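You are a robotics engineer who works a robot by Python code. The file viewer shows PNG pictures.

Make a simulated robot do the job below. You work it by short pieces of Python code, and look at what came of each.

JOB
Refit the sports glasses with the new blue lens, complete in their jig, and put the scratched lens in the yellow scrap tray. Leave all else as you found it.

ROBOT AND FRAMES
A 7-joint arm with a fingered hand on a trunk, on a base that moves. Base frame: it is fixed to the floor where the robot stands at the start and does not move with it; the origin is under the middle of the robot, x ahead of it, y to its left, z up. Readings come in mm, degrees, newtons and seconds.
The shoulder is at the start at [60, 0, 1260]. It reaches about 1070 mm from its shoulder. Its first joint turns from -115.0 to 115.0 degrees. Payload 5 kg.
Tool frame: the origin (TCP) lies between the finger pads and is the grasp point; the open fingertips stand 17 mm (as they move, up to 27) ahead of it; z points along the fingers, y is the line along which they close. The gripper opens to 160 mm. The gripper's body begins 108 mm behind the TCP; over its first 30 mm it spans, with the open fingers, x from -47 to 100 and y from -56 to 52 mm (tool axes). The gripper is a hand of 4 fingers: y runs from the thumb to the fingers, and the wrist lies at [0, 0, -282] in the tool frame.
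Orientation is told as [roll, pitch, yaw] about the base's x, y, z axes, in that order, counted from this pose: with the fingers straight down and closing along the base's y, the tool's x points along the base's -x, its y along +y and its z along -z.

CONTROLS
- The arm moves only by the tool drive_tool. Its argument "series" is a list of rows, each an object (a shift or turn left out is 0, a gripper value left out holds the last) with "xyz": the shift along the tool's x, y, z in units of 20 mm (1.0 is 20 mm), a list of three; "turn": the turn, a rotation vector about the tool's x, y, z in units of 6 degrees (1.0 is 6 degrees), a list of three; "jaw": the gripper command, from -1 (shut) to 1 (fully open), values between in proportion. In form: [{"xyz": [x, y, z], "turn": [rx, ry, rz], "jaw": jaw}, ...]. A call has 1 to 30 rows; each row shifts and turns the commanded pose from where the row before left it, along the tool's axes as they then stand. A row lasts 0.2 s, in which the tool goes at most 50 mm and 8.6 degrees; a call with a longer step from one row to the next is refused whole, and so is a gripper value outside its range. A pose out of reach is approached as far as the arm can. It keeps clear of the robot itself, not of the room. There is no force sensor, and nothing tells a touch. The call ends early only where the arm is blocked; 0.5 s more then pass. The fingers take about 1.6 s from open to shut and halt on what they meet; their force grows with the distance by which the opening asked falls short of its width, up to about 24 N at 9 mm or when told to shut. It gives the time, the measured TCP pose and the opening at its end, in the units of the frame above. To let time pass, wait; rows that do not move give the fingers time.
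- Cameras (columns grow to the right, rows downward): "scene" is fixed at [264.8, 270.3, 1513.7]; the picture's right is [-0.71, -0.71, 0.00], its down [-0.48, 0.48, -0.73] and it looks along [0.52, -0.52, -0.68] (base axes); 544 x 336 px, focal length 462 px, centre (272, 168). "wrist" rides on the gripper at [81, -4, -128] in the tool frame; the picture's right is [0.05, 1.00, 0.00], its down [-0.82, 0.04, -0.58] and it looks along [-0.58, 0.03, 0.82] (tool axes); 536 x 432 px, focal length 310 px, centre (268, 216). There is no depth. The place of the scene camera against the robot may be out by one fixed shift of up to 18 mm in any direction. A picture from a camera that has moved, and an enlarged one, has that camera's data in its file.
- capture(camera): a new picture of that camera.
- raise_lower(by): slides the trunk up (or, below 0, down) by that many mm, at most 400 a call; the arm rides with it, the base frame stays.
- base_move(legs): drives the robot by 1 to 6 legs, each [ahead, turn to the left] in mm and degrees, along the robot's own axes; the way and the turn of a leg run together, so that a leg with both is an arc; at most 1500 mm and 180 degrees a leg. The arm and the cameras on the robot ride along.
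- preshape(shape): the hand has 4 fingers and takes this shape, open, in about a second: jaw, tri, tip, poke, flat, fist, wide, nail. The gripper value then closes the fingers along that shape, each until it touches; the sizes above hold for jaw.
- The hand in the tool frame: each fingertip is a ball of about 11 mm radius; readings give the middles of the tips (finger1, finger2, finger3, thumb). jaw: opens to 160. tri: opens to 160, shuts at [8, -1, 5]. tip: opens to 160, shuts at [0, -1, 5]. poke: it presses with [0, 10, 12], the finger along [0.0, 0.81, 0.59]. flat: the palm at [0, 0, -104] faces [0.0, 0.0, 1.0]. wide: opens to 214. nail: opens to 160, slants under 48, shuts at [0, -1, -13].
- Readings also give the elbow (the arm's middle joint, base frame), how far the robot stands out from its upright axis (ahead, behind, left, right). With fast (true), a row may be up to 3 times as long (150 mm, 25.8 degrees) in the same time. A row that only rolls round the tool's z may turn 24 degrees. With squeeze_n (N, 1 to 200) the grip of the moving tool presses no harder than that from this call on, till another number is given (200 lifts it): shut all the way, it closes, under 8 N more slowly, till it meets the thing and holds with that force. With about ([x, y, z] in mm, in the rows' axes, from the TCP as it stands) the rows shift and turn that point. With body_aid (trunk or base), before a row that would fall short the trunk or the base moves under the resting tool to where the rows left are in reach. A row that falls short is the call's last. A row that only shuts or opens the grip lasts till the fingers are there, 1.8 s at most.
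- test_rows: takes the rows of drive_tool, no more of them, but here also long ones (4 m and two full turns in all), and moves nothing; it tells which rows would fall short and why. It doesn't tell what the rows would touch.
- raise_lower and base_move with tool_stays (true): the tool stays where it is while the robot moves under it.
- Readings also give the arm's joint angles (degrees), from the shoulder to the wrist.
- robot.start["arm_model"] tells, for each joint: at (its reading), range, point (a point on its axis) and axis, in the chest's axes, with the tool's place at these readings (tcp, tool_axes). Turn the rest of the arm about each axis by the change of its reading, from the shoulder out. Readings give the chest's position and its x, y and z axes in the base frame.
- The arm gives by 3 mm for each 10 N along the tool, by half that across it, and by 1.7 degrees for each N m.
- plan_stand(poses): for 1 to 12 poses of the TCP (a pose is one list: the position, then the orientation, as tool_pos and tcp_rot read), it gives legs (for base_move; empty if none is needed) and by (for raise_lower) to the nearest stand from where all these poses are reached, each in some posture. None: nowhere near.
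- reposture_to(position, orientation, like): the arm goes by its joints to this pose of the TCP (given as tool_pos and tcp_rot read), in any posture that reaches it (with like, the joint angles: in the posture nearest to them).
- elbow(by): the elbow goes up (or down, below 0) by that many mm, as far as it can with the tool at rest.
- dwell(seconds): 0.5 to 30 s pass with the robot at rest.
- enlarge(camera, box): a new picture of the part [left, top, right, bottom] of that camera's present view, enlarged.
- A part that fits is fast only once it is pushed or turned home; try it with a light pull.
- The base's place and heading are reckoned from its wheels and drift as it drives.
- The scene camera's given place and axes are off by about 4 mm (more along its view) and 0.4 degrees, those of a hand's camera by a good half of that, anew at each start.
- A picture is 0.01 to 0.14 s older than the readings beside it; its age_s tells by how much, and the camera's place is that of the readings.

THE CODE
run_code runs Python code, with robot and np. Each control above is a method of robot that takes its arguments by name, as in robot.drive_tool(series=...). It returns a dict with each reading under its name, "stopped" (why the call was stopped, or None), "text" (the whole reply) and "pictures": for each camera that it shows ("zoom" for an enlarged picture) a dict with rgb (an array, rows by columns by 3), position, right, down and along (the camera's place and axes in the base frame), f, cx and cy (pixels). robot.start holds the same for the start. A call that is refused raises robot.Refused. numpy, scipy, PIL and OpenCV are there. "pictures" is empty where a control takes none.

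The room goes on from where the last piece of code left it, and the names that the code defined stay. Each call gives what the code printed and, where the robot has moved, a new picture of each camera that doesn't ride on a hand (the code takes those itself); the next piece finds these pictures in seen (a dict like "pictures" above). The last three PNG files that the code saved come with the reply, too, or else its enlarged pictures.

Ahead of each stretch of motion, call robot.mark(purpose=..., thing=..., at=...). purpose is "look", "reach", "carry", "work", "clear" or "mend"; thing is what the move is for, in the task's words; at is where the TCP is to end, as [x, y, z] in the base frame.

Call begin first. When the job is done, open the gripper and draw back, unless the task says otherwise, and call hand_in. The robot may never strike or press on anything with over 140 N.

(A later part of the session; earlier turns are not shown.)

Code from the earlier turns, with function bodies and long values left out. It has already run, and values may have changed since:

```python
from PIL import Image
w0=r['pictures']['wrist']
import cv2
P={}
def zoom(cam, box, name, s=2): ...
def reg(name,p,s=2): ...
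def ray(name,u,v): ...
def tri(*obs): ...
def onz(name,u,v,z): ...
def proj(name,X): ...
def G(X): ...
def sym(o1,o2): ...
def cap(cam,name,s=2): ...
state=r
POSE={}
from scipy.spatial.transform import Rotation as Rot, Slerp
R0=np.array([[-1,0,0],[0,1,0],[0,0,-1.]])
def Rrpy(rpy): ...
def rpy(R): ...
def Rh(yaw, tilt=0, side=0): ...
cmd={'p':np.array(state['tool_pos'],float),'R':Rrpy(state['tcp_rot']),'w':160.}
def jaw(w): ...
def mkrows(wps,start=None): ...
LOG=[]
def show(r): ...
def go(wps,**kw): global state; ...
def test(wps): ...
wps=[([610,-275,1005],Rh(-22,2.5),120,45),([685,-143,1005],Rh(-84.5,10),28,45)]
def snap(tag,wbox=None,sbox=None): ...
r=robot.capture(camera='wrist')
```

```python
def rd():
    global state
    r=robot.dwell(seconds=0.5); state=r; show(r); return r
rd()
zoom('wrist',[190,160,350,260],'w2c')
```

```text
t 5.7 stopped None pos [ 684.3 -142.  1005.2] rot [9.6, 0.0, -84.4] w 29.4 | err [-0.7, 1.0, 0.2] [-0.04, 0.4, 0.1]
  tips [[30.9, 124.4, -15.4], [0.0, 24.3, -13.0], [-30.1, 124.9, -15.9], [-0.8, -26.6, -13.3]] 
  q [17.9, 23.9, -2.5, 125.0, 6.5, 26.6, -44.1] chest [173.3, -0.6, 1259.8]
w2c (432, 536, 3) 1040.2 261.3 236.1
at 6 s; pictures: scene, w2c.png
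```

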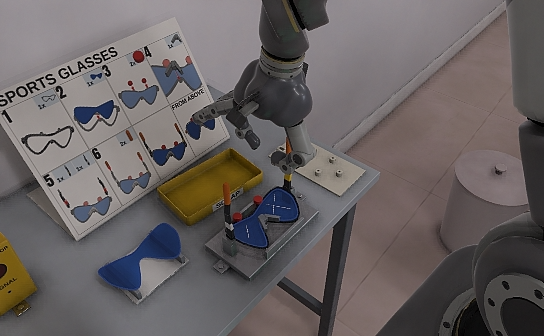

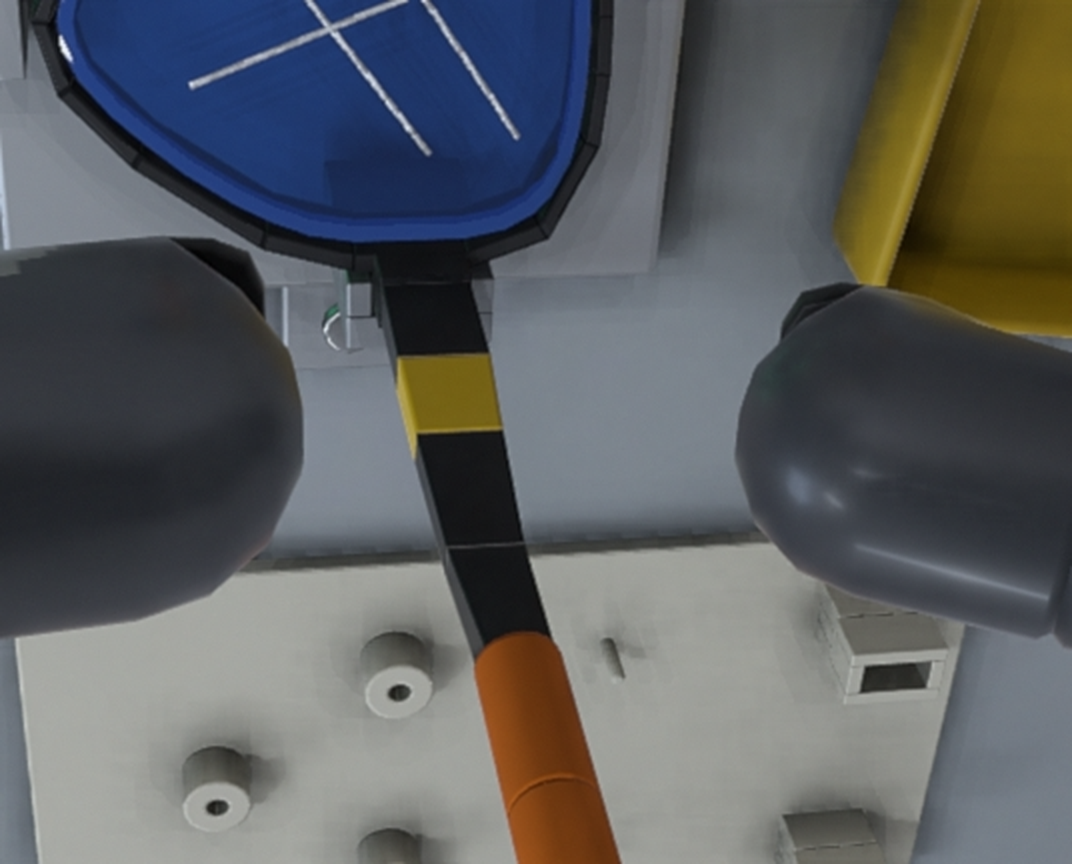

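```python
from scipy.optimize import least_squares
np.set_printoptions(precision=2,suppress=True,linewidth=160)
def camR(p): 
    M=np.array([p['right'],p['down'],p['along']],float).T
    U,_,Vt=np.linalg.svd(M); return U@Vt
# nominal hand-eye from given data
POSE['w0']={'cmdp':np.array([417.1,-310.5,969.2]),'cmdR':Rrpy([0,0,0])}
POSE['w1']={'cmdp':np.array([590.8,-308.3,968.5]),'cmdR':Rrpy([0,0,0.1])}
for t,n in (('w0','wa'),('w1','w1'),('w2','w2'),('w2','w2c')):
    R=POSE[t]['cmdR']; print(t,R.T@(P[n]['position']-POSE[t]['cmdp']),Rot.from_matrix(R.T@camR(P[n])).as_euler('xyz',degrees=True))
VIEW={}  # image -> pose tag
for n in ('wa','wb','wc','wd'): VIEW[n]='w0'
for n in ('w1','w1a','w1b'): VIEW[n]='w1'
for n in ('w2','w2z','w2a','w2b','w2c'): VIEW[n]='w2'
OBS={
'sockF':[('wa',512,303),('j2',739,416),('w1a',465,255),('w2z',263,666),('w2c',217,807)],
'sockR':[('wa',399,428),('j2',681,294),('w1a',356,415),('w2z',415,736)],
'sockL':[('wa',678,421),('j2',551,408),('w1a',633,407),('w2z',420,568),('w2c',399,692)],
'hc1':[('wa',217,128),('j2',975,410),('w1a',164,56),('w2z',120,792)],
'hc2':[('wa',772,113),('j2',744,637),('w1a',726,35)],
'hc3':[('wa',833,708),('j2',104,279),('w1a',783,780)],
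'x1':[('wb',456,430),('w1b',534,443),('w2b',461,531),('j3',1064,396),('wc',52,326)],
'x2':[('wb',472,468),('w1b',548,498),('w2b',556,492),('j3',940,372),('wc',83,393)],
'x3':[('wb',916,436),('w2a',524,366),('j3',468,847),('wc',909,338)],
'A1':[('w2b',362,410),('w1b',640,356),('j3',1063,568),('wb',545,362)],'A2':[('w2b',566,665),('w1b',427,540),('j3',1064,198)],
'B1':[('w2b',477,378),('w1b',642,432),('j3',927,522),('wb',554,410)],'B2':[('w2b',660,649),('w1b',427,599),('j3',956,154),('wb',364,550)],
'C1':[('w2b',311,593),('w1b',513,343),('j3',1261,431),('wb',428,370)],'C2':[('w2b',660,453),('w1b',560,560),('j3',806,345),('wb',488,504)],
'D1':[('w2a',385,233),('j3',499,976)],'D2':[('w2a',641,479),('j3',443,726),('wc',747,404)],'E1':[('w2a',652,207),('j3',257,840)],'E2':[('w2a',432,489),('j3',638,843),('wc',782,243)],
'redR':[('w2b',792,432),('w1b',589,660),('j3',653,242),('wc',170,632)],
'redL':[('w2a',838,497),('j3',280,552),('wc',735,622)],
'topR':[('w2z',583,783),('j2',292,90)],
'fwall':[('w2b',103,586),('w1b',526,163),('wb',434,240),('j3',1478,596)],
'rect':[('w1a',672,818),('wa',718,772),('j2',208,186)],
}
HE_t=np.array([81.9,-4.2,-126.5]); HE_R=POSE['w1']['cmdR'].T@camR(P['w1'])
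SC_p=np.array(P['j3']['position'],float); SC_R=camR(P['j3'])
CAL={'he':np.zeros(6),'sc':np.zeros(6),'dp':{}}
def rv(x): return Rot.from_rotvec(np.radians(x)).as_matrix()
def toolpose(t,cal=None):
    cal=cal or CAL
    d=cal['dp'].get(t,np.zeros(6)); return POSE[t]['cmdp']+d[:3], rv(d[3:])@POSE[t]['cmdR']
def campose(n,cal=None):
    cal=cal or CAL
    if n in VIEW:
        p,R=toolpose(VIEW[n],cal)
        return p+R@(HE_t+cal['he'][:3]), R@HE_R@rv(cal['he'][3:])
    return SC_p+cal['sc'][:3], SC_R@rv(cal['sc'][3:])
def proj(n,X,cal=None,cp=None):
    c,R=cp or campose(n,cal); p=P[n]; v=(np.array(X,float)-c)@R
    return np.stack([(v[...,0]/v[...,2]*p['f']+p['cx'])*p['s'],(v[...,1]/v[...,2]*p['f']+p['cy'])*p['s']],-1)
def ray(n,u,v):
    c,R=campose(n); p=P[n]; s=p['s']
    d=R@np.array([(u/s-p['cx'])/p['f'],(v/s-p['cy'])/p['f'],1]); return c,d/np.linalg.norm(d)
PT={}
PRIOR={'w0':[4,4,.7,.15,.15,.4],'w1':[.7,.7,.7,.15,.15,.15]}
def BA(verbose=True):
    tags=sorted({VIEW[o[0]] for v in OBS.values() for o in v if o[0] in VIEW}); names=list(OBS)
    X0=[tri(*OBS[k])[0] for k in names]
    x0=np.concatenate([CAL['he'],CAL['sc']]+[CAL['dp'].get(t,np.zeros(6)) for t in tags]+X0)
    imgs=sorted({o[0] for v in OBS.values() for o in v})
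    idx={n:[(i,o[1],o[2]) for i,k in enumerate(names) for o in OBS[k] if o[0]==n] for n in imgs}
    def unpack(x):
        cal={'he':x[:6],'sc':x[6:12],'dp':{t:x[12+6*i:18+6*i] for i,t in enumerate(tags)}}
        return cal,x[12+6*len(tags):].reshape(-1,3)
    def f(x):
        cal,X=unpack(x); res=[]
        for n in imgs:
            a=np.array(idx[n]); res.append(((proj(n,X[a[:,0].astype(int)],cal)-a[:,1:])/1.5).ravel())
        res.append(cal['he']/np.array([2,2,2,.3,.3,.3])); res.append(cal['sc']/np.array([10,10,10,.4,.4,.4]))
        for t in tags: res.append(cal['dp'][t]/np.array(PRIOR.get(t,[.5,.5,.5,.2,.2,.2])))
        return np.concatenate(res)
    s=least_squares(f,x0,loss='soft_l1',f_scale=2.0)
    cal,X=unpack(s.x); CAL.update({'he':cal['he'],'sc':cal['sc']}); CAL['dp'].update(cal['dp'])
    for k,x in zip(names,X): PT[k]=x
    print('he',cal['he'],'sc',cal['sc'])
    for t in tags: print(t,cal['dp'][t])
    if verbose:
        for k in names: print(k,PT[k],[(o[0],round(float(np.linalg.norm(proj(o[0],PT[k])-o[1:])),1)) for o in OBS[k]])
BA()
```

```text
w0 [  82.1   -3.4 -125. ] [-35.27  -0.06  86.99]
w1 [  81.91   -4.06 -126.5 ] [-35.21  -0.01  87.06]
w2 [  79.65   -4.22 -125.13] [-35.35  -0.36  87.09]
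w2 [  80.33   -5.76 -127.03] [-35.25  -0.34  86.94]
he [-1.03 -1.28 -0.35  0.    0.09  0.18] sc [-2.58 -0.33 -3.85  0.37  0.33 -0.28]
w0 [-0.34  1.28 -0.38  0.05  0.03  0.08]
w1 [ 0.21 -0.09 -0.07  0.03  0.05  0.  ]
w2 [-0.09  0.03  0.24 -0.1   0.03 -0.07]
sockF [ 687.49 -374.5   810.35] [('wa', 0.6), ('j2', 1.6), ('w1a', 0.8), ('w2z', 1.8), ('w2c', 1.7)]
sockR [ 727.53 -399.71  810.31] [('wa', 0.3), ('j2', 1.2), ('w1a', 0.8), ('w2z', 0.8)]
sockL [ 722.39 -342.86  810.55] [('wa', 0.5), ('j2', 1.0), ('w1a', 0.3), ('w2z', 1.3), ('w2c', 1.0)]
hc1 [ 654.37 -430.    798.4 ] [('wa', 0.4), ('j2', 0.7), ('w1a', 0.4), ('w2z', 0.3)]
hc2 [ 645.04 -325.48  798.5 ] [('wa', 0.9), ('j2', 0.6), ('w1a', 1.1)]
hc3 [ 845.86 -307.93  798.93] [('wa', 0.8), ('j2', 1.9), ('w1a', 0.6)]
x1 [ 692.55 -191.48  829.14] [('wb', 1.6), ('w1b', 2.2), ('w2b', 0.5), ('j3', 1.0), ('wc', 1.0)]
x2 [ 705.83 -185.28  827.49] [('wb', 3.2), ('w1b', 0.9), ('w2b', 0.5), ('j3', 0.7), ('wc', 1.0)]
x3 [ 692.15 -101.02  827.84] [('wb', 0.8), ('w2a', 1.3), ('j3', 0.9), ('wc', 0.9)]
A1 [ 677.5  -176.1   824.67] [('w2b', 1.3), ('w1b', 0.8), ('j3', 0.8), ('wb', 0.4)]
A2 [ 708.86 -208.11  836.63] [('w2b', 0.6), ('w1b', 0.4), ('j3', 0.5)]
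B1 [ 693.37 -170.76  823.65] [('w2b', 0.4), ('w1b', 0.8), ('j3', 0.5), ('wb', 0.7)]
B2 [ 722.81 -205.01  835.71] [('w2b', 1.4), ('w1b', 0.9), ('j3', 1.1), ('wb', 0.9)]
C1 [ 671.52 -201.12  832.11] [('w2b', 0.6), ('w1b', 0.5), ('j3', 0.9), ('wb', 0.5)]
C2 [ 720.57 -178.73  825.76] [('w2b', 1.4), ('w1b', 0.5), ('j3', 1.7), ('wb', 0.7)]
D1 [673.85 -88.66 833.43] [('w2a', 0.4), ('j3', 0.4)]
D2 [ 708.67 -112.32  824.44] [('w2a', 0.9), ('j3', 0.5), ('wc', 0.6)]
E1 [703.98 -82.03 834.98] [('w2a', 0.6), ('j3', 0.6)]
E2 [ 682.32 -116.33  824.08] [('w2a', 2.4), ('j3', 0.3), ('wc', 1.9)]
redR [ 737.31 -171.24  834.67] [('w2b', 1.6), ('w1b', 4.4), ('j3', 3.5), ('wc', 1.0)]
redL [ 732.07 -110.31  835.08] [('w2a', 3.9), ('j3', 1.6), ('wc', 1.0)]
topR [ 706.11 -223.26  986.79] [('w2z', 0.4), ('j2', 0.7)]
fwall [ 642.16 -204.54  826.11] [('w2b', 1.6), ('w1b', 0.4), ('wb', 2.2), ('j3', 2.0)]
rect [ 833.87 -334.05  822.15] [('w1a', 1.1), ('wa', 0.4), ('j2', 0.8)]
at 6 s; pictures: none, as the robot has not moved
```

```python
from scipy.spatial import ConvexHull
from scipy import ndimage as ndi
def redmask(n):
    im=P[n]['rgb'].astype(float); r,g,b=im[...,0],im[...,1],im[...,2]
    return (r-np.maximum(g,b))/(r+g+b+30)
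def contour_near(n,score,thr,seed):
    s=P[n]['s']; up=cv2.resize(score.astype(np.float32),None,fx=s,fy=s,interpolation=cv2.INTER_LINEAR)
    lab,_=ndi.label(up>thr); k=lab[int(seed[1]),int(seed[0])]
    m=ndi.binary_fill_holes(lab==k).astype(np.uint8)
    c=max(cv2.findContours(m,cv2.RETR_EXTERNAL,cv2.CHAIN_APPROX_NONE)[0],key=len)[:,0,:].astype(float)+0.5
    cen=c.mean(0); d=c-cen; return c+0.5*d/np.linalg.norm(d,axis=1,keepdims=True)
def cylpts(top,r,h,ax=np.array([0,0,1.]),b=0.6,n=48):
    a=np.linspace(0,2*np.pi,n,endpoint=False); e1=np.cross(ax,[1,0.1,0]); e1/=np.linalg.norm(e1); e2=np.cross(ax,e1)
    c=np.outer(np.cos(a),e1)+np.outer(np.sin(a),e2)
    return np.concatenate([top+c*(r-b),top+c*r-ax*b,top+c*r-ax*(h-b),top+c*(r-b)-ax*h])
def hulldist(pts,q):
    H=ConvexHull(pts); return (q@H.equations[:,:2].T+H.equations[:,2]).max(1)
def fitpin(imgs,X,thr=0.16,fixr=None):
    cs={n:contour_near(n,redmask(n),thr,proj(n,X))[::4] for n in imgs}
    def f(x):
        r,h=fixr or x[3:5]
        return np.concatenate([hulldist(proj(n,cylpts(x[:3],r,h)),cs[n]) for n in imgs])
    s=least_squares(f,np.r_[X,9,9],loss='soft_l1',diff_step=None,x_scale=1)
    print(s.x,np.sqrt(np.mean(s.fun**2))); return s.x
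a=fitpin(['w2b','w1b','j3','wc'],PT['redR']); b=fitpin(['w2a','j3','wc'],PT['redL'])
yawG=np.radians(5.0)
eu=np.array([np.cos(yawG),np.sin(yawG),0]); ev=np.array([-np.sin(yawG),np.cos(yawG),0]); ez=np.array([0,0,1.])
G0=(a[:3]+b[:3])/2*[1,1,0]; print(G0,G(a[:3]),G(b[:3]))
def W(u,v,z): return G0+u*eu+v*ev+z*ez
for k in ['x1','x2','x3','A1','A2','B1','B2','C1','C2','D1','D2','E1','E2','topR','fwall','sockF','sockR','sockL','rect']: print(k,G(PT[k]))
NP={'Rw tip out':[('w2b',340,378),('j3',1041,558),('wc',334,268),('w1b',717,372)],
'Rw tip in':[('w2b',318,338),('j3',1030,598),('wc',385,248)],
'Rw root out':[('w2b',534,269),('j3',772,520),('wc',441,422),('w1b',767,502)],
'Rw root in':[('w2b',492,238),('j3',787,574),('wc',488,383),('w1b',801,473)],
'Lw tip out':[('w2b',328,27),('j3',768,802),('wc',781,254)],
'Lw tip in':[('w2b',308,66),('j3',820,790),('wc',741,233)],
'Lw root out':[('w2b',539,150),('j3',680,600),('wc',588,420)],
'Lw root in':[('w2b',490,181),('j3',743,602),('wc',556,380)],
'Rw tip bottom in':[('j3',1030,662),('wc',358,160)],
'Lw tip bottom in':[('j3',820,852),('wc',710,152)],
'blk front':[('w2b',453,207),('wc',522,342),('j3',803,628)],
'blk back':[('w2b',581,208),('wc',503,439),('j3',688,543)],
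'blk front bottom':[('wc',500,264),('j3',803,678),('w1b',805,406)],
}
for k,o in NP.items():
    X,res=tri(*o); print(k,G(X),np.array(res))
```

```text
[ 737.42 -171.    835.37    8.96    9.13] 10.219761313332306
[ 732.01 -110.2   835.58    9.01    9.06] 6.542401337810568
[ 734.72 -140.6     0.  ] [  0.04 -30.52 835.37] [ -0.04  30.52 835.58]
x1 [-46.44 -47.01 829.14]
x2 [-32.67 -41.99 827.49]
x3 [-38.95  43.14 827.84]
A1 [-60.09 -30.38 824.67]
A2 [-31.64 -65.   836.63]
B1 [-43.82 -26.44 823.65]
B2 [-17.47 -63.13 835.71]
C1 [-68.23 -54.78 832.11]
C2 [-17.42 -36.75 825.76]
D1 [-56.11  57.05 833.43]
D2 [-23.48  30.44 824.44]
E1 [-25.52  61.02 834.98]
E2 [-50.09  28.74 824.08]
topR [-35.7  -79.86 986.79]
fwall [-97.78 -55.63 826.11]
sockF [ -67.43 -228.89  810.35]
sockR [ -29.74 -257.49  810.31]
sockL [ -29.91 -200.41  810.55]
rect [  81.92 -201.36  822.15]
Rw tip out [-63.53 -22.11 835.57] [0.05 0.12 0.07 0.16]
Rw tip in [-66.05 -17.12 835.19] [0.39 0.14 0.28]
Rw root out [-37.4   -7.62 835.49] [0.28 0.2  0.25 0.67]
Rw root in [-43.13  -3.41 835.03] [0.22 0.52 0.14 0.68]
Lw tip out [-63.42  22.23 835.29] [0.52 0.53 0.03]
Lw tip in [-66.29  17.58 835.05] [0.34 0.28 0.28]
Lw root out [-37.47   7.64 835.52] [0.12 0.15 0.05]
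Lw root in [-43.35   3.53 835.21] [0.29 0.5  0.27]
Rw tip bottom in [-66.11 -17.34 824.71] [0.08 0.08]
Lw tip bottom in [-66.3   17.94 825.12] [0.16 0.16]
blk front [-48.24  -0.11 833.12] [0.13 0.56 0.66]
blk back [-31.77   0.07 833.89] [0.37 0.35 0.3 ]
blk front bottom [-48.58   0.07 824.44] [0.1  0.05 0.06]
at 6 s; pictures: none, as the robot has not moved
```

```python
def T(X,t): p,R=toolpose(t); return R.T@(np.array(X)-p)
for k,o in {'thumb dist joint':[('w2',263,386),('w2f',1053,830)],'thumb mid joint':[('w2',30,500),('w2f',1281,675)],'f2 dist joint':[('w2',781,409),('w2f',210,210)],
 'f2 nail corner':[('w2c',800,293),('w2f',472,499)],'th nail corner':[('w2c',245,252),('w2f',815,760)],
 'f2 ball':[('w2c',893,437),('w2f',490,367)],'th ball':[('w2c',112,425),('w2f',920,648)]}.items():
    X,res=tri(*o); print(k,T(X,'w2'),np.array(res))
print('knuckle r thumb', np.linalg.norm(np.array([1135,748])-np.array([1053,830]))/ (2769.5*3/770))
for k,o in {'bwall':[('w2a',866,401),('j4',489,742)],'bwall R':[('w1b',513,650),('wc',0,0)],'fwall in':[('w2b',133,584),('w1b',521,191),('j3',1445,572)],'jig plate':[('w1b',186,108),('j1',1015,264),('wb',147,153)],
 'tray FR':[('w1b',140,832),('sa',798,262)],}.items():
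    X,res=tri(*o); print(k,G(X),np.array(res))
```

```text
thumb dist joint [ 17.38 -54.7  -22.5 ] [1.38 1.38]
thumb mid joint [ 20.24 -73.28 -60.35] [1.03 1.03]
f2 dist joint [  7.95  54.14 -10.2 ] [0.71 0.71]
f2 nail corner [ 8.83 18.42 -0.05] [0.95 0.95]
th nail corner [  5.81 -21.57   6.34] [0.13 0.13]
f2 ball [ 1.39 24.65 -7.55] [0.34 0.34]
th ball [  3.19 -28.37 -12.84] [0.12 0.12]
knuckle r thumb 10.747240094871183
bwall [  3.46  41.55 831.94] [0.35 0.35]
bwall R [186.82  29.67 605.09] [19.7 19.7]
fwall in [-93.24 -55.67 826.34] [0.25 0.21 0.1 ]
jig plate [ -99.34 -105.6   805.  ] [0.4  0.38 0.31]
tray FR [  56.33 -108.54  820.21] [0.22 0.22]
at 6 s; pictures: none, as the robot has not moved
```

```python
def rayT(n,u,v):
    c,d=ray(n,u,v); p,R=toolpose(VIEW[n]); return R.T@(c-p),R.T@d
def onx(n,u,v,x):
    c,d=rayT(n,u,v); return c+d*(x-c[0])/d[0]
for x in (11,13,15):
    print(x,'th dist',onx('w2',263,386,x),'r',np.linalg.norm(onx('w2',331,386,x)-onx('w2',196,392,x))/2,'th mid',onx('w2',30,500,x+2),'f2 dist',onx('w2',781,409,x),'r',np.linalg.norm(onx('w2',832,420,x)-onx('w2',730,405,x))/2,'f2 mid',onx('w2',980,535,x))
print('balls',onx('w2c',893,437,0),onx('w2c',112,425,0))
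print('f2 nail',[onx('w2c',u,v,6) for u,v in [(783,325),(800,293),(840,283),(860,285)]])
print('th nail',[onx('w2c',u,v,6) for u,v in [(263,290),(245,252),(210,238),(170,238)]])
def onz(n,u,v,z):
    o,d=ray(n,u,v); return o+d*(z-o[2])/d[2]
for z in (822,824,826): print(z,'bwall',G(onz('w2a',866,401,z)),G(onz('w2a',908,401,z)),G(onz('j4',489,742,z)),G(onz('w1b',513,650,z)),G(onz('w1b',513,670,z)),G(onz('j4',700,605,z)),G(onz('w2a',840,700,z)),G(onz('w1b',750,646,z)))
```

```text
11 th dist [ 11.   -58.94 -14.84] r 13.274716813739518 th mid [ 13.   -80.37 -54.1 ] f2 dist [ 11.    50.78 -15.63] r 10.478509214574737 f2 mid [ 11.    72.23 -52.46]
13 th dist [ 13.   -57.41 -18.05] r 12.89470887453776 th mid [ 15.   -78.17 -56.24] f2 dist [ 13.    49.17 -18.81] r 10.178546755984597 f2 mid [ 13.    70.   -54.59]
15 th dist [ 15.   -55.88 -21.26] r 12.514700935335984 th mid [ 17.   -75.96 -58.39] f2 dist [ 15.    47.56 -21.99] r 9.878584297394454 f2 mid [ 15.    67.78 -56.72]
balls [ 0.   24.95 -6.04] [  0.   -29.3   -8.38]
f2 nail [array([ 6.  , 16.93, -1.41]), array([ 6.  , 18.65,  3.17]), array([ 6.  , 21.77,  4.87]), array([ 6.  , 23.21,  4.7 ])]
th nail [array([  6.  , -19.72,   0.44]), array([  6.  , -21.55,   5.75]), array([  6.  , -24.3 ,   7.61]), array([  6.  , -27.18,   7.36])]
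822 bwall [  5.88  39.94 822.  ] [ 11.45  40.12 822.  ] [ 10.19  35.75 822.  ] [  7.44 -40.27 822.  ] [ 12.55 -39.48 822.  ] [  6.3    5.95 822.  ] [  6.38   2.84 822.  ] [  8.18   4.48 822.  ]
824 bwall [  5.34  40.22 824.  ] [ 10.87  40.4  824.  ] [  8.9   36.96 824.  ] [  5.64 -41.1  824.  ] [ 10.71 -40.31 824.  ] [  5.02   7.24 824.  ] [  5.83   3.36 824.  ] [  6.37   3.32 824.  ]
826 bwall [  4.79  40.5  826.  ] [ 10.29  40.68 826.  ] [  7.6   38.16 826.  ] [  3.84 -41.93 826.  ] [  8.87 -41.15 826.  ] [  3.74   8.53 826.  ] [  5.28   3.88 826.  ] [  4.57   2.17 826.  ]
at 6 s; pictures: none, as the robot has not moved
```

```python
from PIL import ImageDraw
def img(n):
    p=P[n]; im=Image.fromarray(p['rgb']); return im.resize((im.width*p['s'],im.height*p['s']),Image.LANCZOS)
def drawhull(d,pts,col='lime'):
    H=ConvexHull(pts); q=pts[H.vertices]; d.line([tuple(x) for x in q]+[tuple(q[0])],fill=col,width=1)
_s=np.random.RandomState(0).randn(1500,3); _s/=np.linalg.norm(_s,axis=1,keepdims=True)
def Wt(X,t): p,R=toolpose(t); return p+np.array(X,float)@R.T
def cross(d,q,col='yellow',r=6):
    d.line([q[0]-r,q[1],q[0]+r,q[1]],fill=col); d.line([q[0],q[1]-r,q[0],q[1]+r],fill=col)
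tips=state['fingertips']
for n in ('w2c','w2f'):
    im=img(n); d=ImageDraw.Draw(im)
    for tp,r_ in ((tips[1],11),(tips[3],13)):
        drawhull(d,proj(n,Wt(tp,'w2')+_s*r_)); cross(d,proj(n,Wt(tp,'w2')))
    cross(d,proj(n,Wt([0,0,0],'w2')),'red')
    im.save('o_'+n+'.png')
im=img('w1'); d=ImageDraw.Draw(im)
for tp,r_ in (([-0.6,90.4,6.4],11),([-0.2,-92.9,4.0],13)):
    drawhull(d,proj('w1',Wt(tp,'w1')+_s*r_))
im.save('o_w1.png')
```

```text
at 6 s; pictures: o_w2c.png, o_w2f.png, o_w1.png
```

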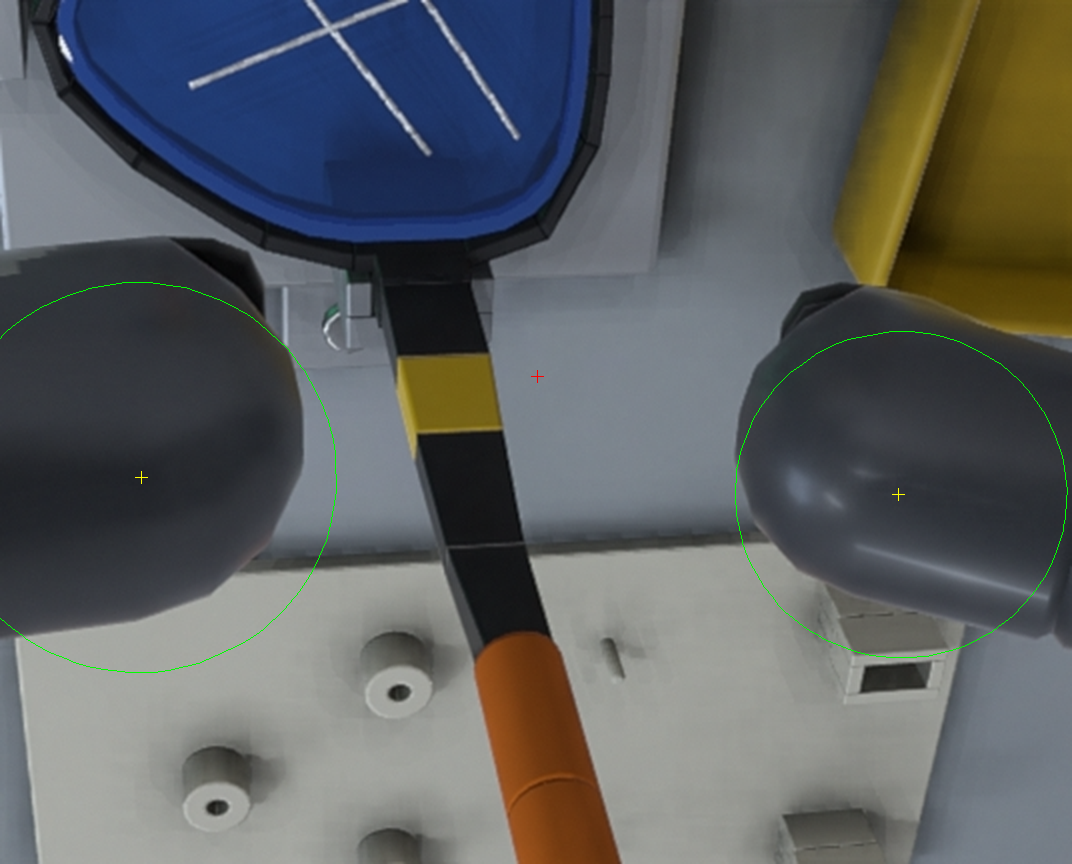

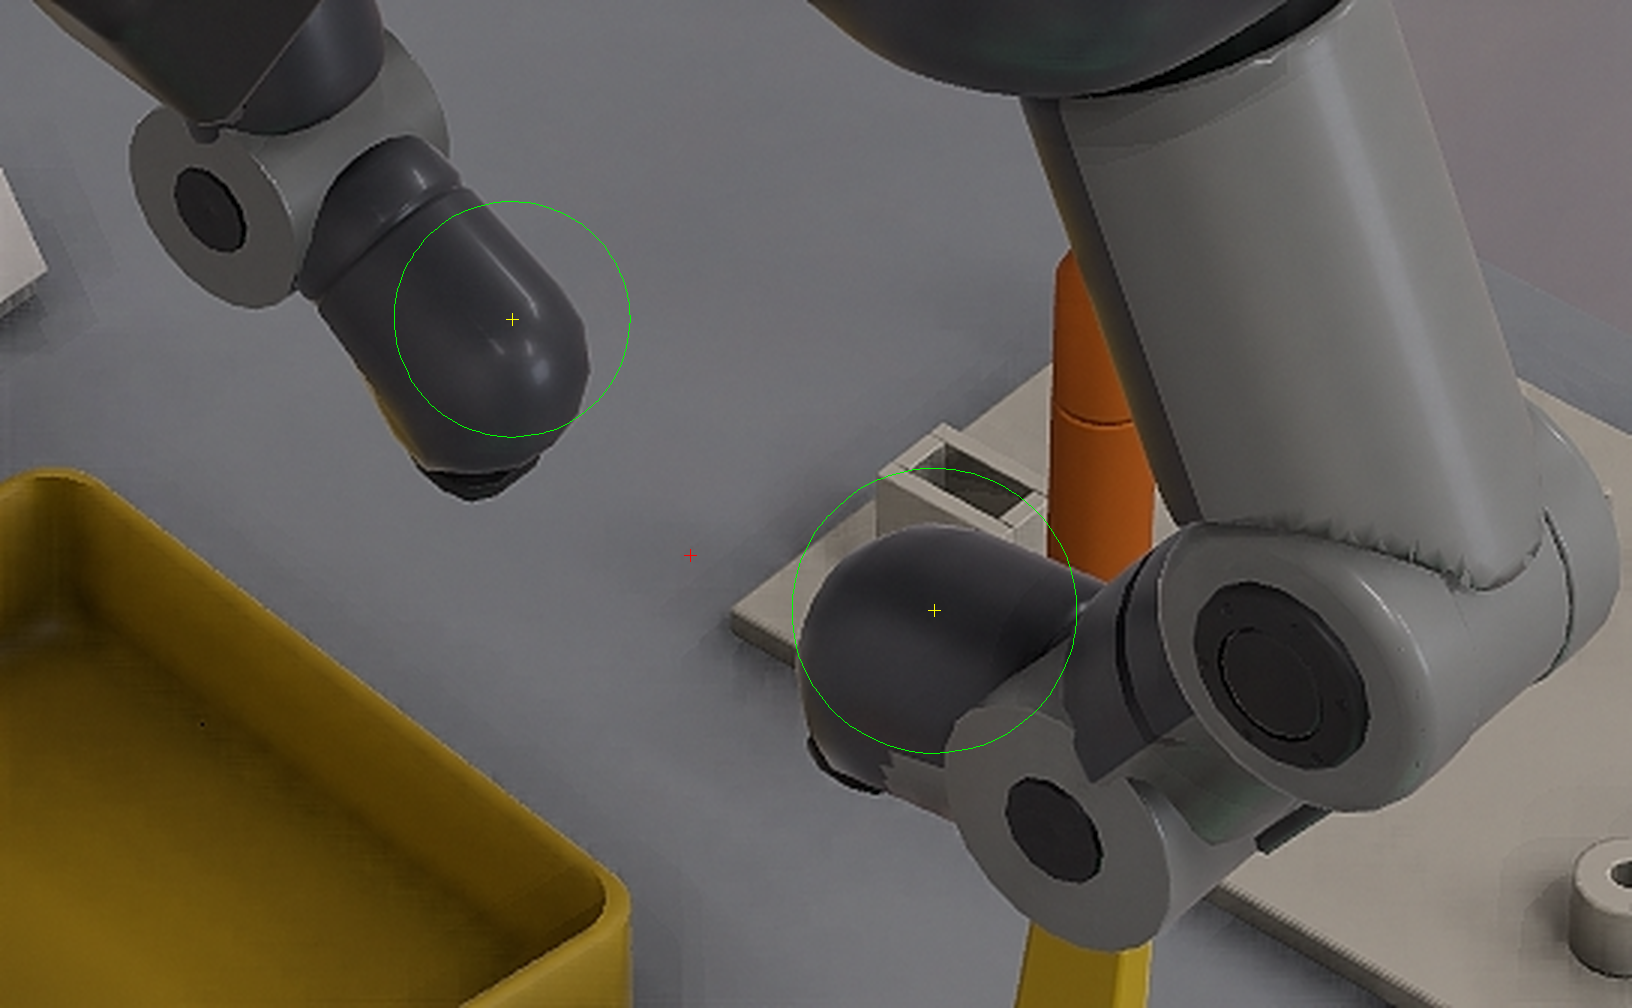

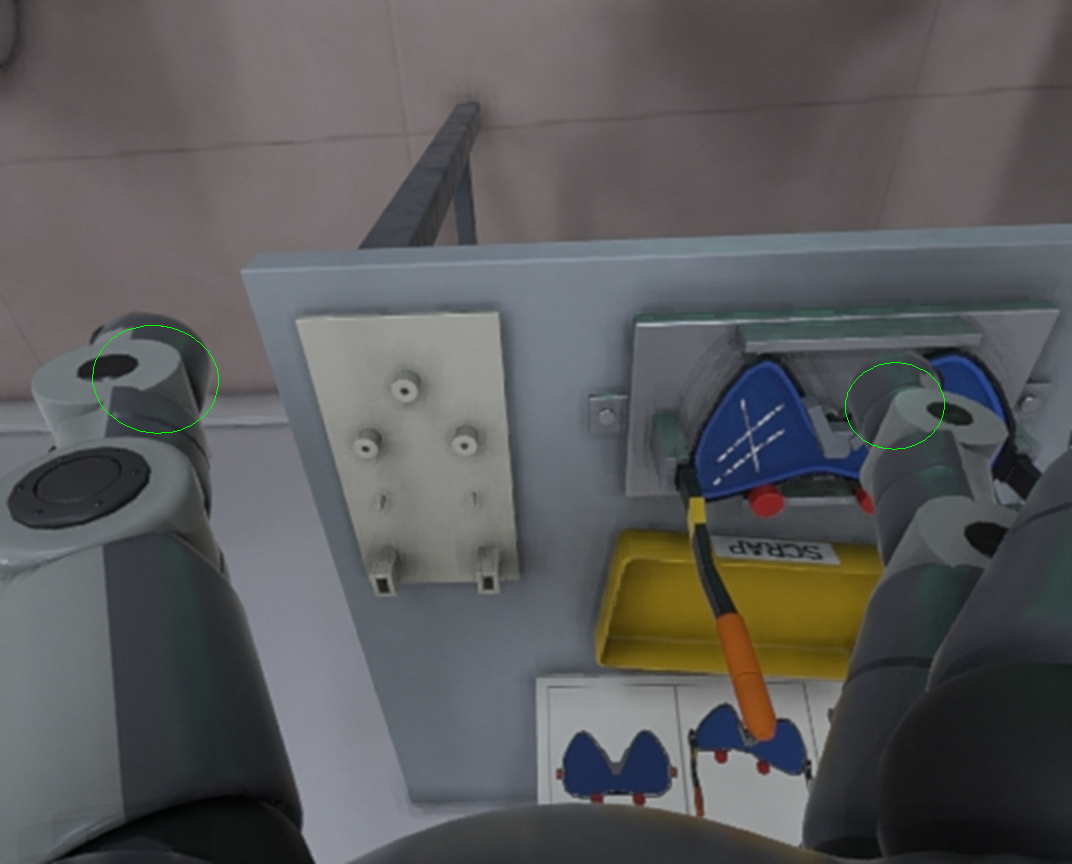

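```python
reg('w0',w0); VIEW['w0']='w0'
def rayTt(n,u,v,t):
    c,d=ray(n,u,v); p,R=toolpose(t); return R.T@(c-p),R.T@d
def triT(*obs):
    rs=[rayTt(*o) for o in obs]; A=np.zeros((3,3)); b=np.zeros(3)
    for o,d in rs:
        M=np.eye(3)-np.outer(d,d); A+=M; b+=M@o
    X=np.linalg.solve(A,b); return X,np.array([np.linalg.norm(np.cross(X-o,d)) for o,d in rs])
print('f1 dist',triT(('w0',1024,272,'w0'),('f1',835,462,'w0')))
X,res=triT(('w1',947,411,'w1'),('f1',609,322,'w0')); print('f2 dist',X,res)
print('f2 mid',triT(('w1',990,538,'w1'),('f1',760,50,'w0')))
im=img('f1'); d=ImageDraw.Draw(im)
a=np.linspace(0,2*np.pi,40)
for dx in (0,-22,-24):
    ring=X+np.c_[np.full(40,dx),10.3*np.cos(a),10.3*np.sin(a)]
    d.line([tuple(q) for q in proj('f1',Wt(ring,'w0'))],fill='lime')
for tp in ([30.0, 90.1, 7.3], [-0.6, 90.4, 6.4], [-29.6, 90.0, 6.8]):
    drawhull(d,proj('f1',Wt(tp,'w0')+_s*11),'yellow')
im.save('o_f1.png')
```

```text
f1 dist (array([ 42.73,  87.91, -15.26]), array([0.3, 0.3]))
f2 dist [ 11.58  87.24 -14.82] [0.1 0.1]
f2 mid (array([ 12.31,  72.46, -54.03]), array([0.33, 0.33]))
at 6 s; pictures: o_f1.png
```

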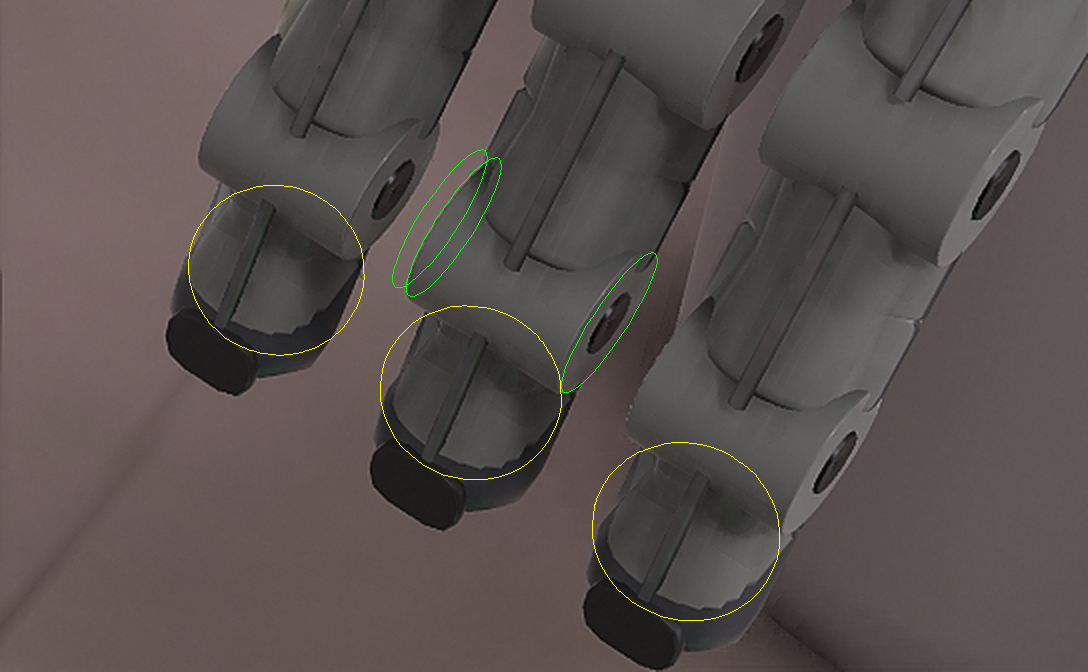

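```python
HE_t=np.array([80.2,-4.7,-131.3]); CAL['he'][:3]=0
BA(False)
a=fitpin(['w2b','w1b','wc'],PT['redR']); b=fitpin(['w2a','wc'],PT['redL'])
G0=(a[:3]+b[:3])/2*[1,1,0]; print(G0,G(a[:3]),G(b[:3]))
for k in ['x1','x2','x3','A1','B1','C2','D2','E2','topR','fwall','sockF','sockR','sockL','rect']: print(k,G(PT[k]),PT[k])
NPG={}
for k,o in NP.items():
    X,res=tri(*o); NPG[k]=G(X); print(k,G(X))
print('f2 dist',triT(('w1',947,411,'w1'),('f1',609,322,'w0')))
def box(c,h,R=np.eye(3)):
    return np.array([c+R@(np.array([i,j,k])*h) for i in(-1,1) for j in(-1,1) for k in(-1,1)])
sil={('s1h','w1'):[(1096,412),(1186,349),(1198,350),(1230,395),(1229,405),(1138,468),(1128,466),(1096,422)],
     ('w2s','w2'):[(442,490),(470,445),(497,447),(545,497),(545,515),(517,549),(505,549)]}
def f(x):
    res=[]
    for (n,t),q in sil.items():
        pts=proj(n,Wt(box(x[:3],x[3:6],HE_R),t)); res.append(hulldist(pts,np.array(q,float)))
    res.append((x[3:6]-12)*0.2)
    return np.concatenate(res)
s=least_squares(f,np.r_[87,-4.7,-139,12,12,12]); print(s.x,s.fun); CAMBOX=box(s.x[:3],s.x[3:6],HE_R); print(CAMBOX)
for (n,t) in sil:
    im=img(n); d=ImageDraw.Draw(im); drawhull(d,proj(n,Wt(CAMBOX,t))); im.crop((300,100,1400,800)).save('o_'+n+'.png')
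```

```text
he [-0.23 -0.56 -0.14  0.01  0.14  0.16] sc [-1.01 -3.49 -1.44  0.37  0.29 -0.3 ]
w0 [ 0.44  1.16 -0.33  0.05  0.02  0.09]
w1 [ 0.08 -0.08 -0.01  0.02  0.04  0.01]
w2 [-0.05  0.03  0.18 -0.09  0.02 -0.07]
[ 736.85 -171.21  841.39    8.92    8.84] 1.5112112855224535
[ 731.53 -110.69  841.65    8.9     9.07] 1.8102383477974358
[ 734.19 -140.95    0.  ] [  0.01 -30.38 841.39] [ -0.01  30.38 841.65]
x1 [-46.26 -46.82 835.24] [ 692.18 -191.62  835.24]
x2 [-32.58 -41.81 833.61] [ 705.38 -185.44  833.61]
x3 [-38.9   42.86 833.99] [ 691.7  -101.64  833.99]
A1 [-59.86 -30.28 830.8 ] [ 677.2  -176.32  830.8 ]
B1 [-43.68 -26.35 829.79] [ 692.97 -171.    829.79]
C2 [-17.41 -36.59 831.89] [ 720.03 -178.91  831.89]
D2 [-23.5   30.25 830.61] [ 708.15 -112.86  830.61]
E2 [-49.96  28.53 830.25] [ 681.94 -116.87  830.25]
topR [-35.73 -79.33 992.21] [ 705.51 -223.09  992.21]
fwall [-97.31 -55.43 832.21] [ 642.08 -204.64  832.21]
sockF [ -66.99 -227.73  816.47] [ 687.3  -373.65  816.47]
sockR [ -29.49 -256.14  816.44] [ 727.13 -398.68  816.44]
sockL [ -29.7  -199.37  816.69] [ 721.98 -342.15  816.69]
rect [  81.49 -200.21  828.26] [ 832.82 -333.29  828.26]
Rw tip out [-63.28 -22.06 841.65]
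Rw tip in [-65.8  -17.1  841.27]
Rw root out [-37.31  -7.63 841.58]
Rw root in [-43.01  -3.45 841.12]
Lw tip out [-63.22  22.05 841.39]
Lw tip in [-66.07  17.42 841.14]
Lw root out [-37.4    7.55 841.62]
Lw root in [-43.24   3.45 841.3 ]
Rw tip bottom in [-65.85 -17.32 830.84]
Lw tip bottom in [-66.08  17.77 831.27]
blk front [-48.1   -0.16 839.22]
blk back [-31.73   0.03 839.99]
blk front bottom [-48.44   0.02 830.59]
f2 dist (array([ 11.12,  87.14, -19.97]), array([0.09, 0.09]))
[  88.46   -0.74 -140.27    4.7     7.94   21.65] [ 1.08  5.51  1.18 -0.69 -1.87  1.43 -5.47 -7.34  3.67 -0.23  0.24  0.3  -0.45 -1.92  4.65 -1.46 -0.81  1.93]
[[ 107.17   -6.4  -153.38]
 [  82.23   -5.13 -118.  ]
 [  94.21   -5.74 -162.54]
 [  69.27   -4.46 -127.16]
 [ 107.65    2.97 -153.38]
 [  82.72    4.25 -118.  ]
 [  94.69    3.64 -162.54]
 [  69.75    4.92 -127.16]]
at 6 s; pictures: o_s1h.png, o_w2s.png
```

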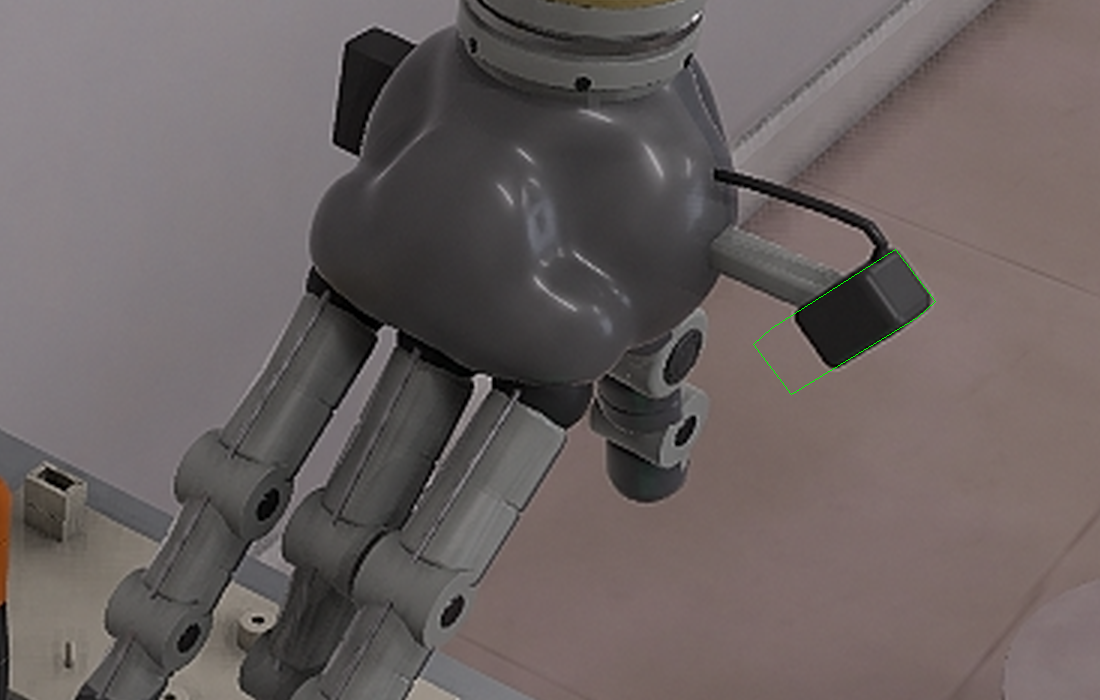

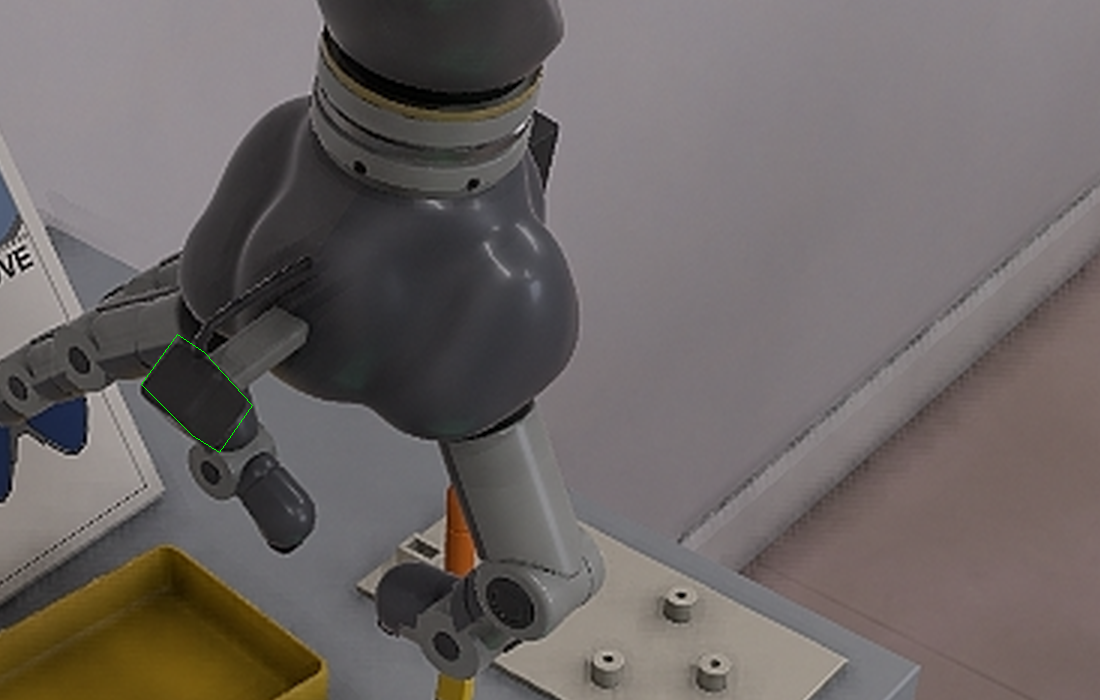

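```python
def f(x):
    res=[]
    for (n,t),q in sil.items():
        q=np.array(q,float); pts=proj(n,Wt(box(x[:3],x[3:6],HE_R),t))
        A=np.linspace(0,2*np.pi,24,endpoint=False); D=np.c_[np.cos(A),np.sin(A)]
        res.append((pts@D.T).max(0)-(q@D.T).max(0))
    return np.concatenate(res)
s=least_squares(f,np.r_[87,-4.7,-139,12,12,12]); print(s.x,np.abs(s.fun).max()); CAMBOX=box(s.x[:3],s.x[3:6],HE_R); print(CAMBOX.min(0),CAMBOX.max(0))
for (n,t) in sil:
    im=img(n); d=ImageDraw.Draw(im); drawhull(d,proj(n,Wt(CAMBOX,t))); im.crop((300,100,1400,800)).save('o_'+n+'.png')
```

```text
[  91.87   -3.17 -144.49    7.85    8.05   11.63] 7.162219842717121
[  78.2   -11.69 -158.63] [ 105.53    5.35 -130.35]
at 6 s; pictures: o_s1h.png, o_w2s.png
```

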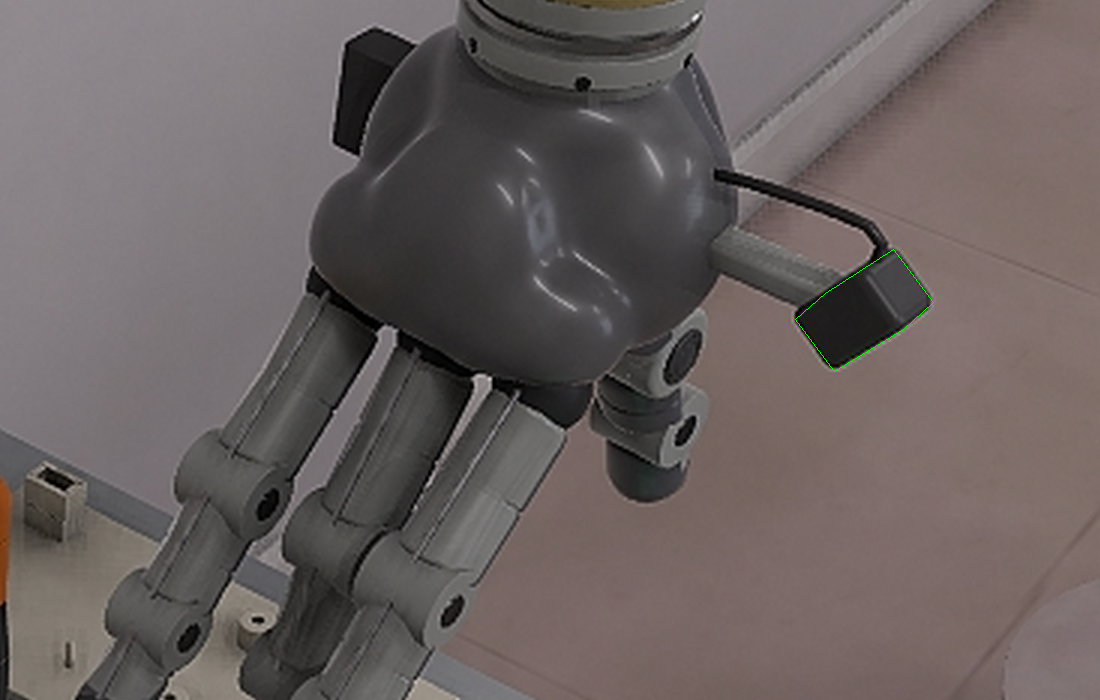

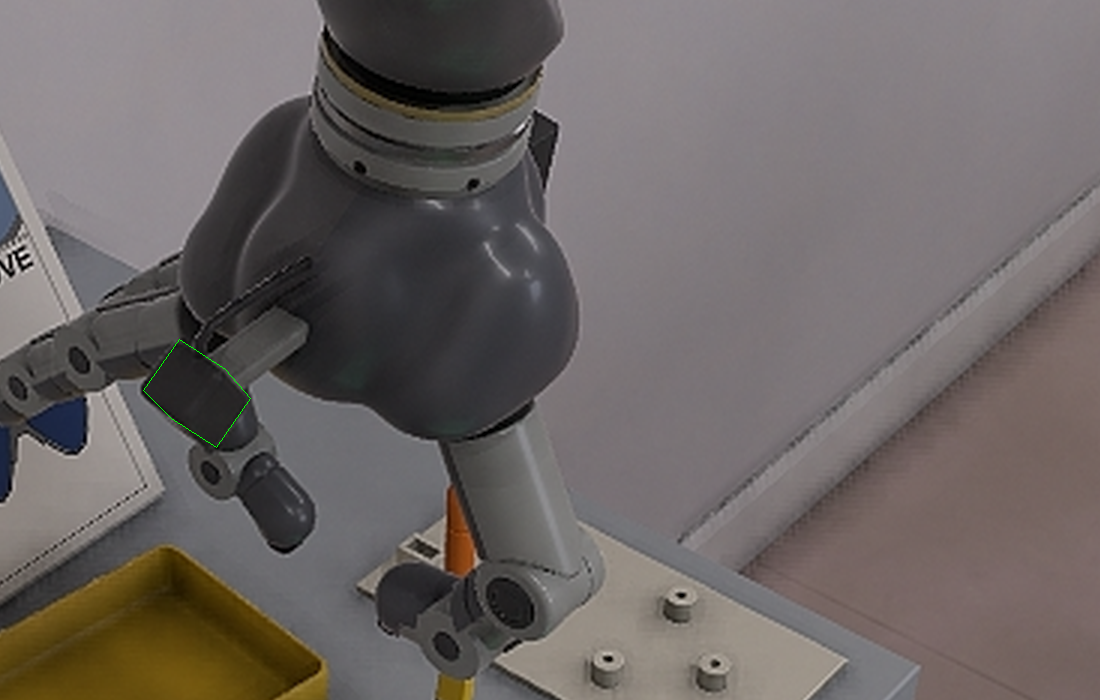

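```python
robot.mark(purpose='reach',thing='nose piece of the glasses',at=list(W(-40,0,890)))
r=robot.preshape(shape='tip'); state=r; show(r); cmd['w']=160.
RN=Rh(-85+1.5,5)
go([(W(-42,0,890),RN,30,16),(W(-42,0,890),RN,30,16)])
rd()
snap('w3'); zoom('wrist',[180,60,360,205],'w3a'); zoom('scene',[190,60,340,270],'w3s',3)
```

```text
t 6.6 stopped None pos [ 684.3 -142.  1005.2] rot [9.6, 0.0, -84.4] w 158.9 | err [-0.7, 1.0, 0.2] [-0.04, 0.4, 0.1]
  tips [[30.9, 124.4, -15.4], [-0.6, 86.1, 7.7], [-30.1, 124.9, -15.9], [-0.1, -90.1, 5.3]] 
  q [17.9, 23.9, -2.5, 125.0, 6.5, 26.6, -44.1] chest [173.4, -0.6, 1259.8]
t 8.9 stopped None pos [ 691.6 -145.6  889.4] rot [5.1, 0.2, -83.6] w 41.1 | err [-0.75, -0.99, -0.6] [0.21, -0.08, -0.1]
  tips [[30.9, 124.4, -15.4], [-0.3, 27.3, 7.4], [-30.1, 124.9, -15.9], [0.2, -38.5, 4.9]] 
  q [17.3, 41.2, -1.8, 118.5, 8.2, 18.6, -41.8] chest [173.5, -0.7, 1259.8]
t 9.5 stopped None pos [ 691.5 -145.5  889.6] rot [5.1, 0.0, -83.7] w 29.3 | err [-0.85, -0.89, -0.4] [0.01, -0.1, -0.2]
  tips [[30.1, 123.3, -13.3], [-0.1, 21.6, 5.8], [-30.1, 124.9, -15.9], [-0.4, -29.9, 4.5]] 
  q [17.3, 41.2, -1.8, 118.5, 8.2, 18.6, -41.8] chest [173.4, -0.7, 1259.8]
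w3a (432, 536, 3) 924.6 262.0 464.6
w3s (336, 544, 3) 738.5 283.2 172.8
at 9 s; pictures: scene, w3.png, w3a.png, w3s.png
```

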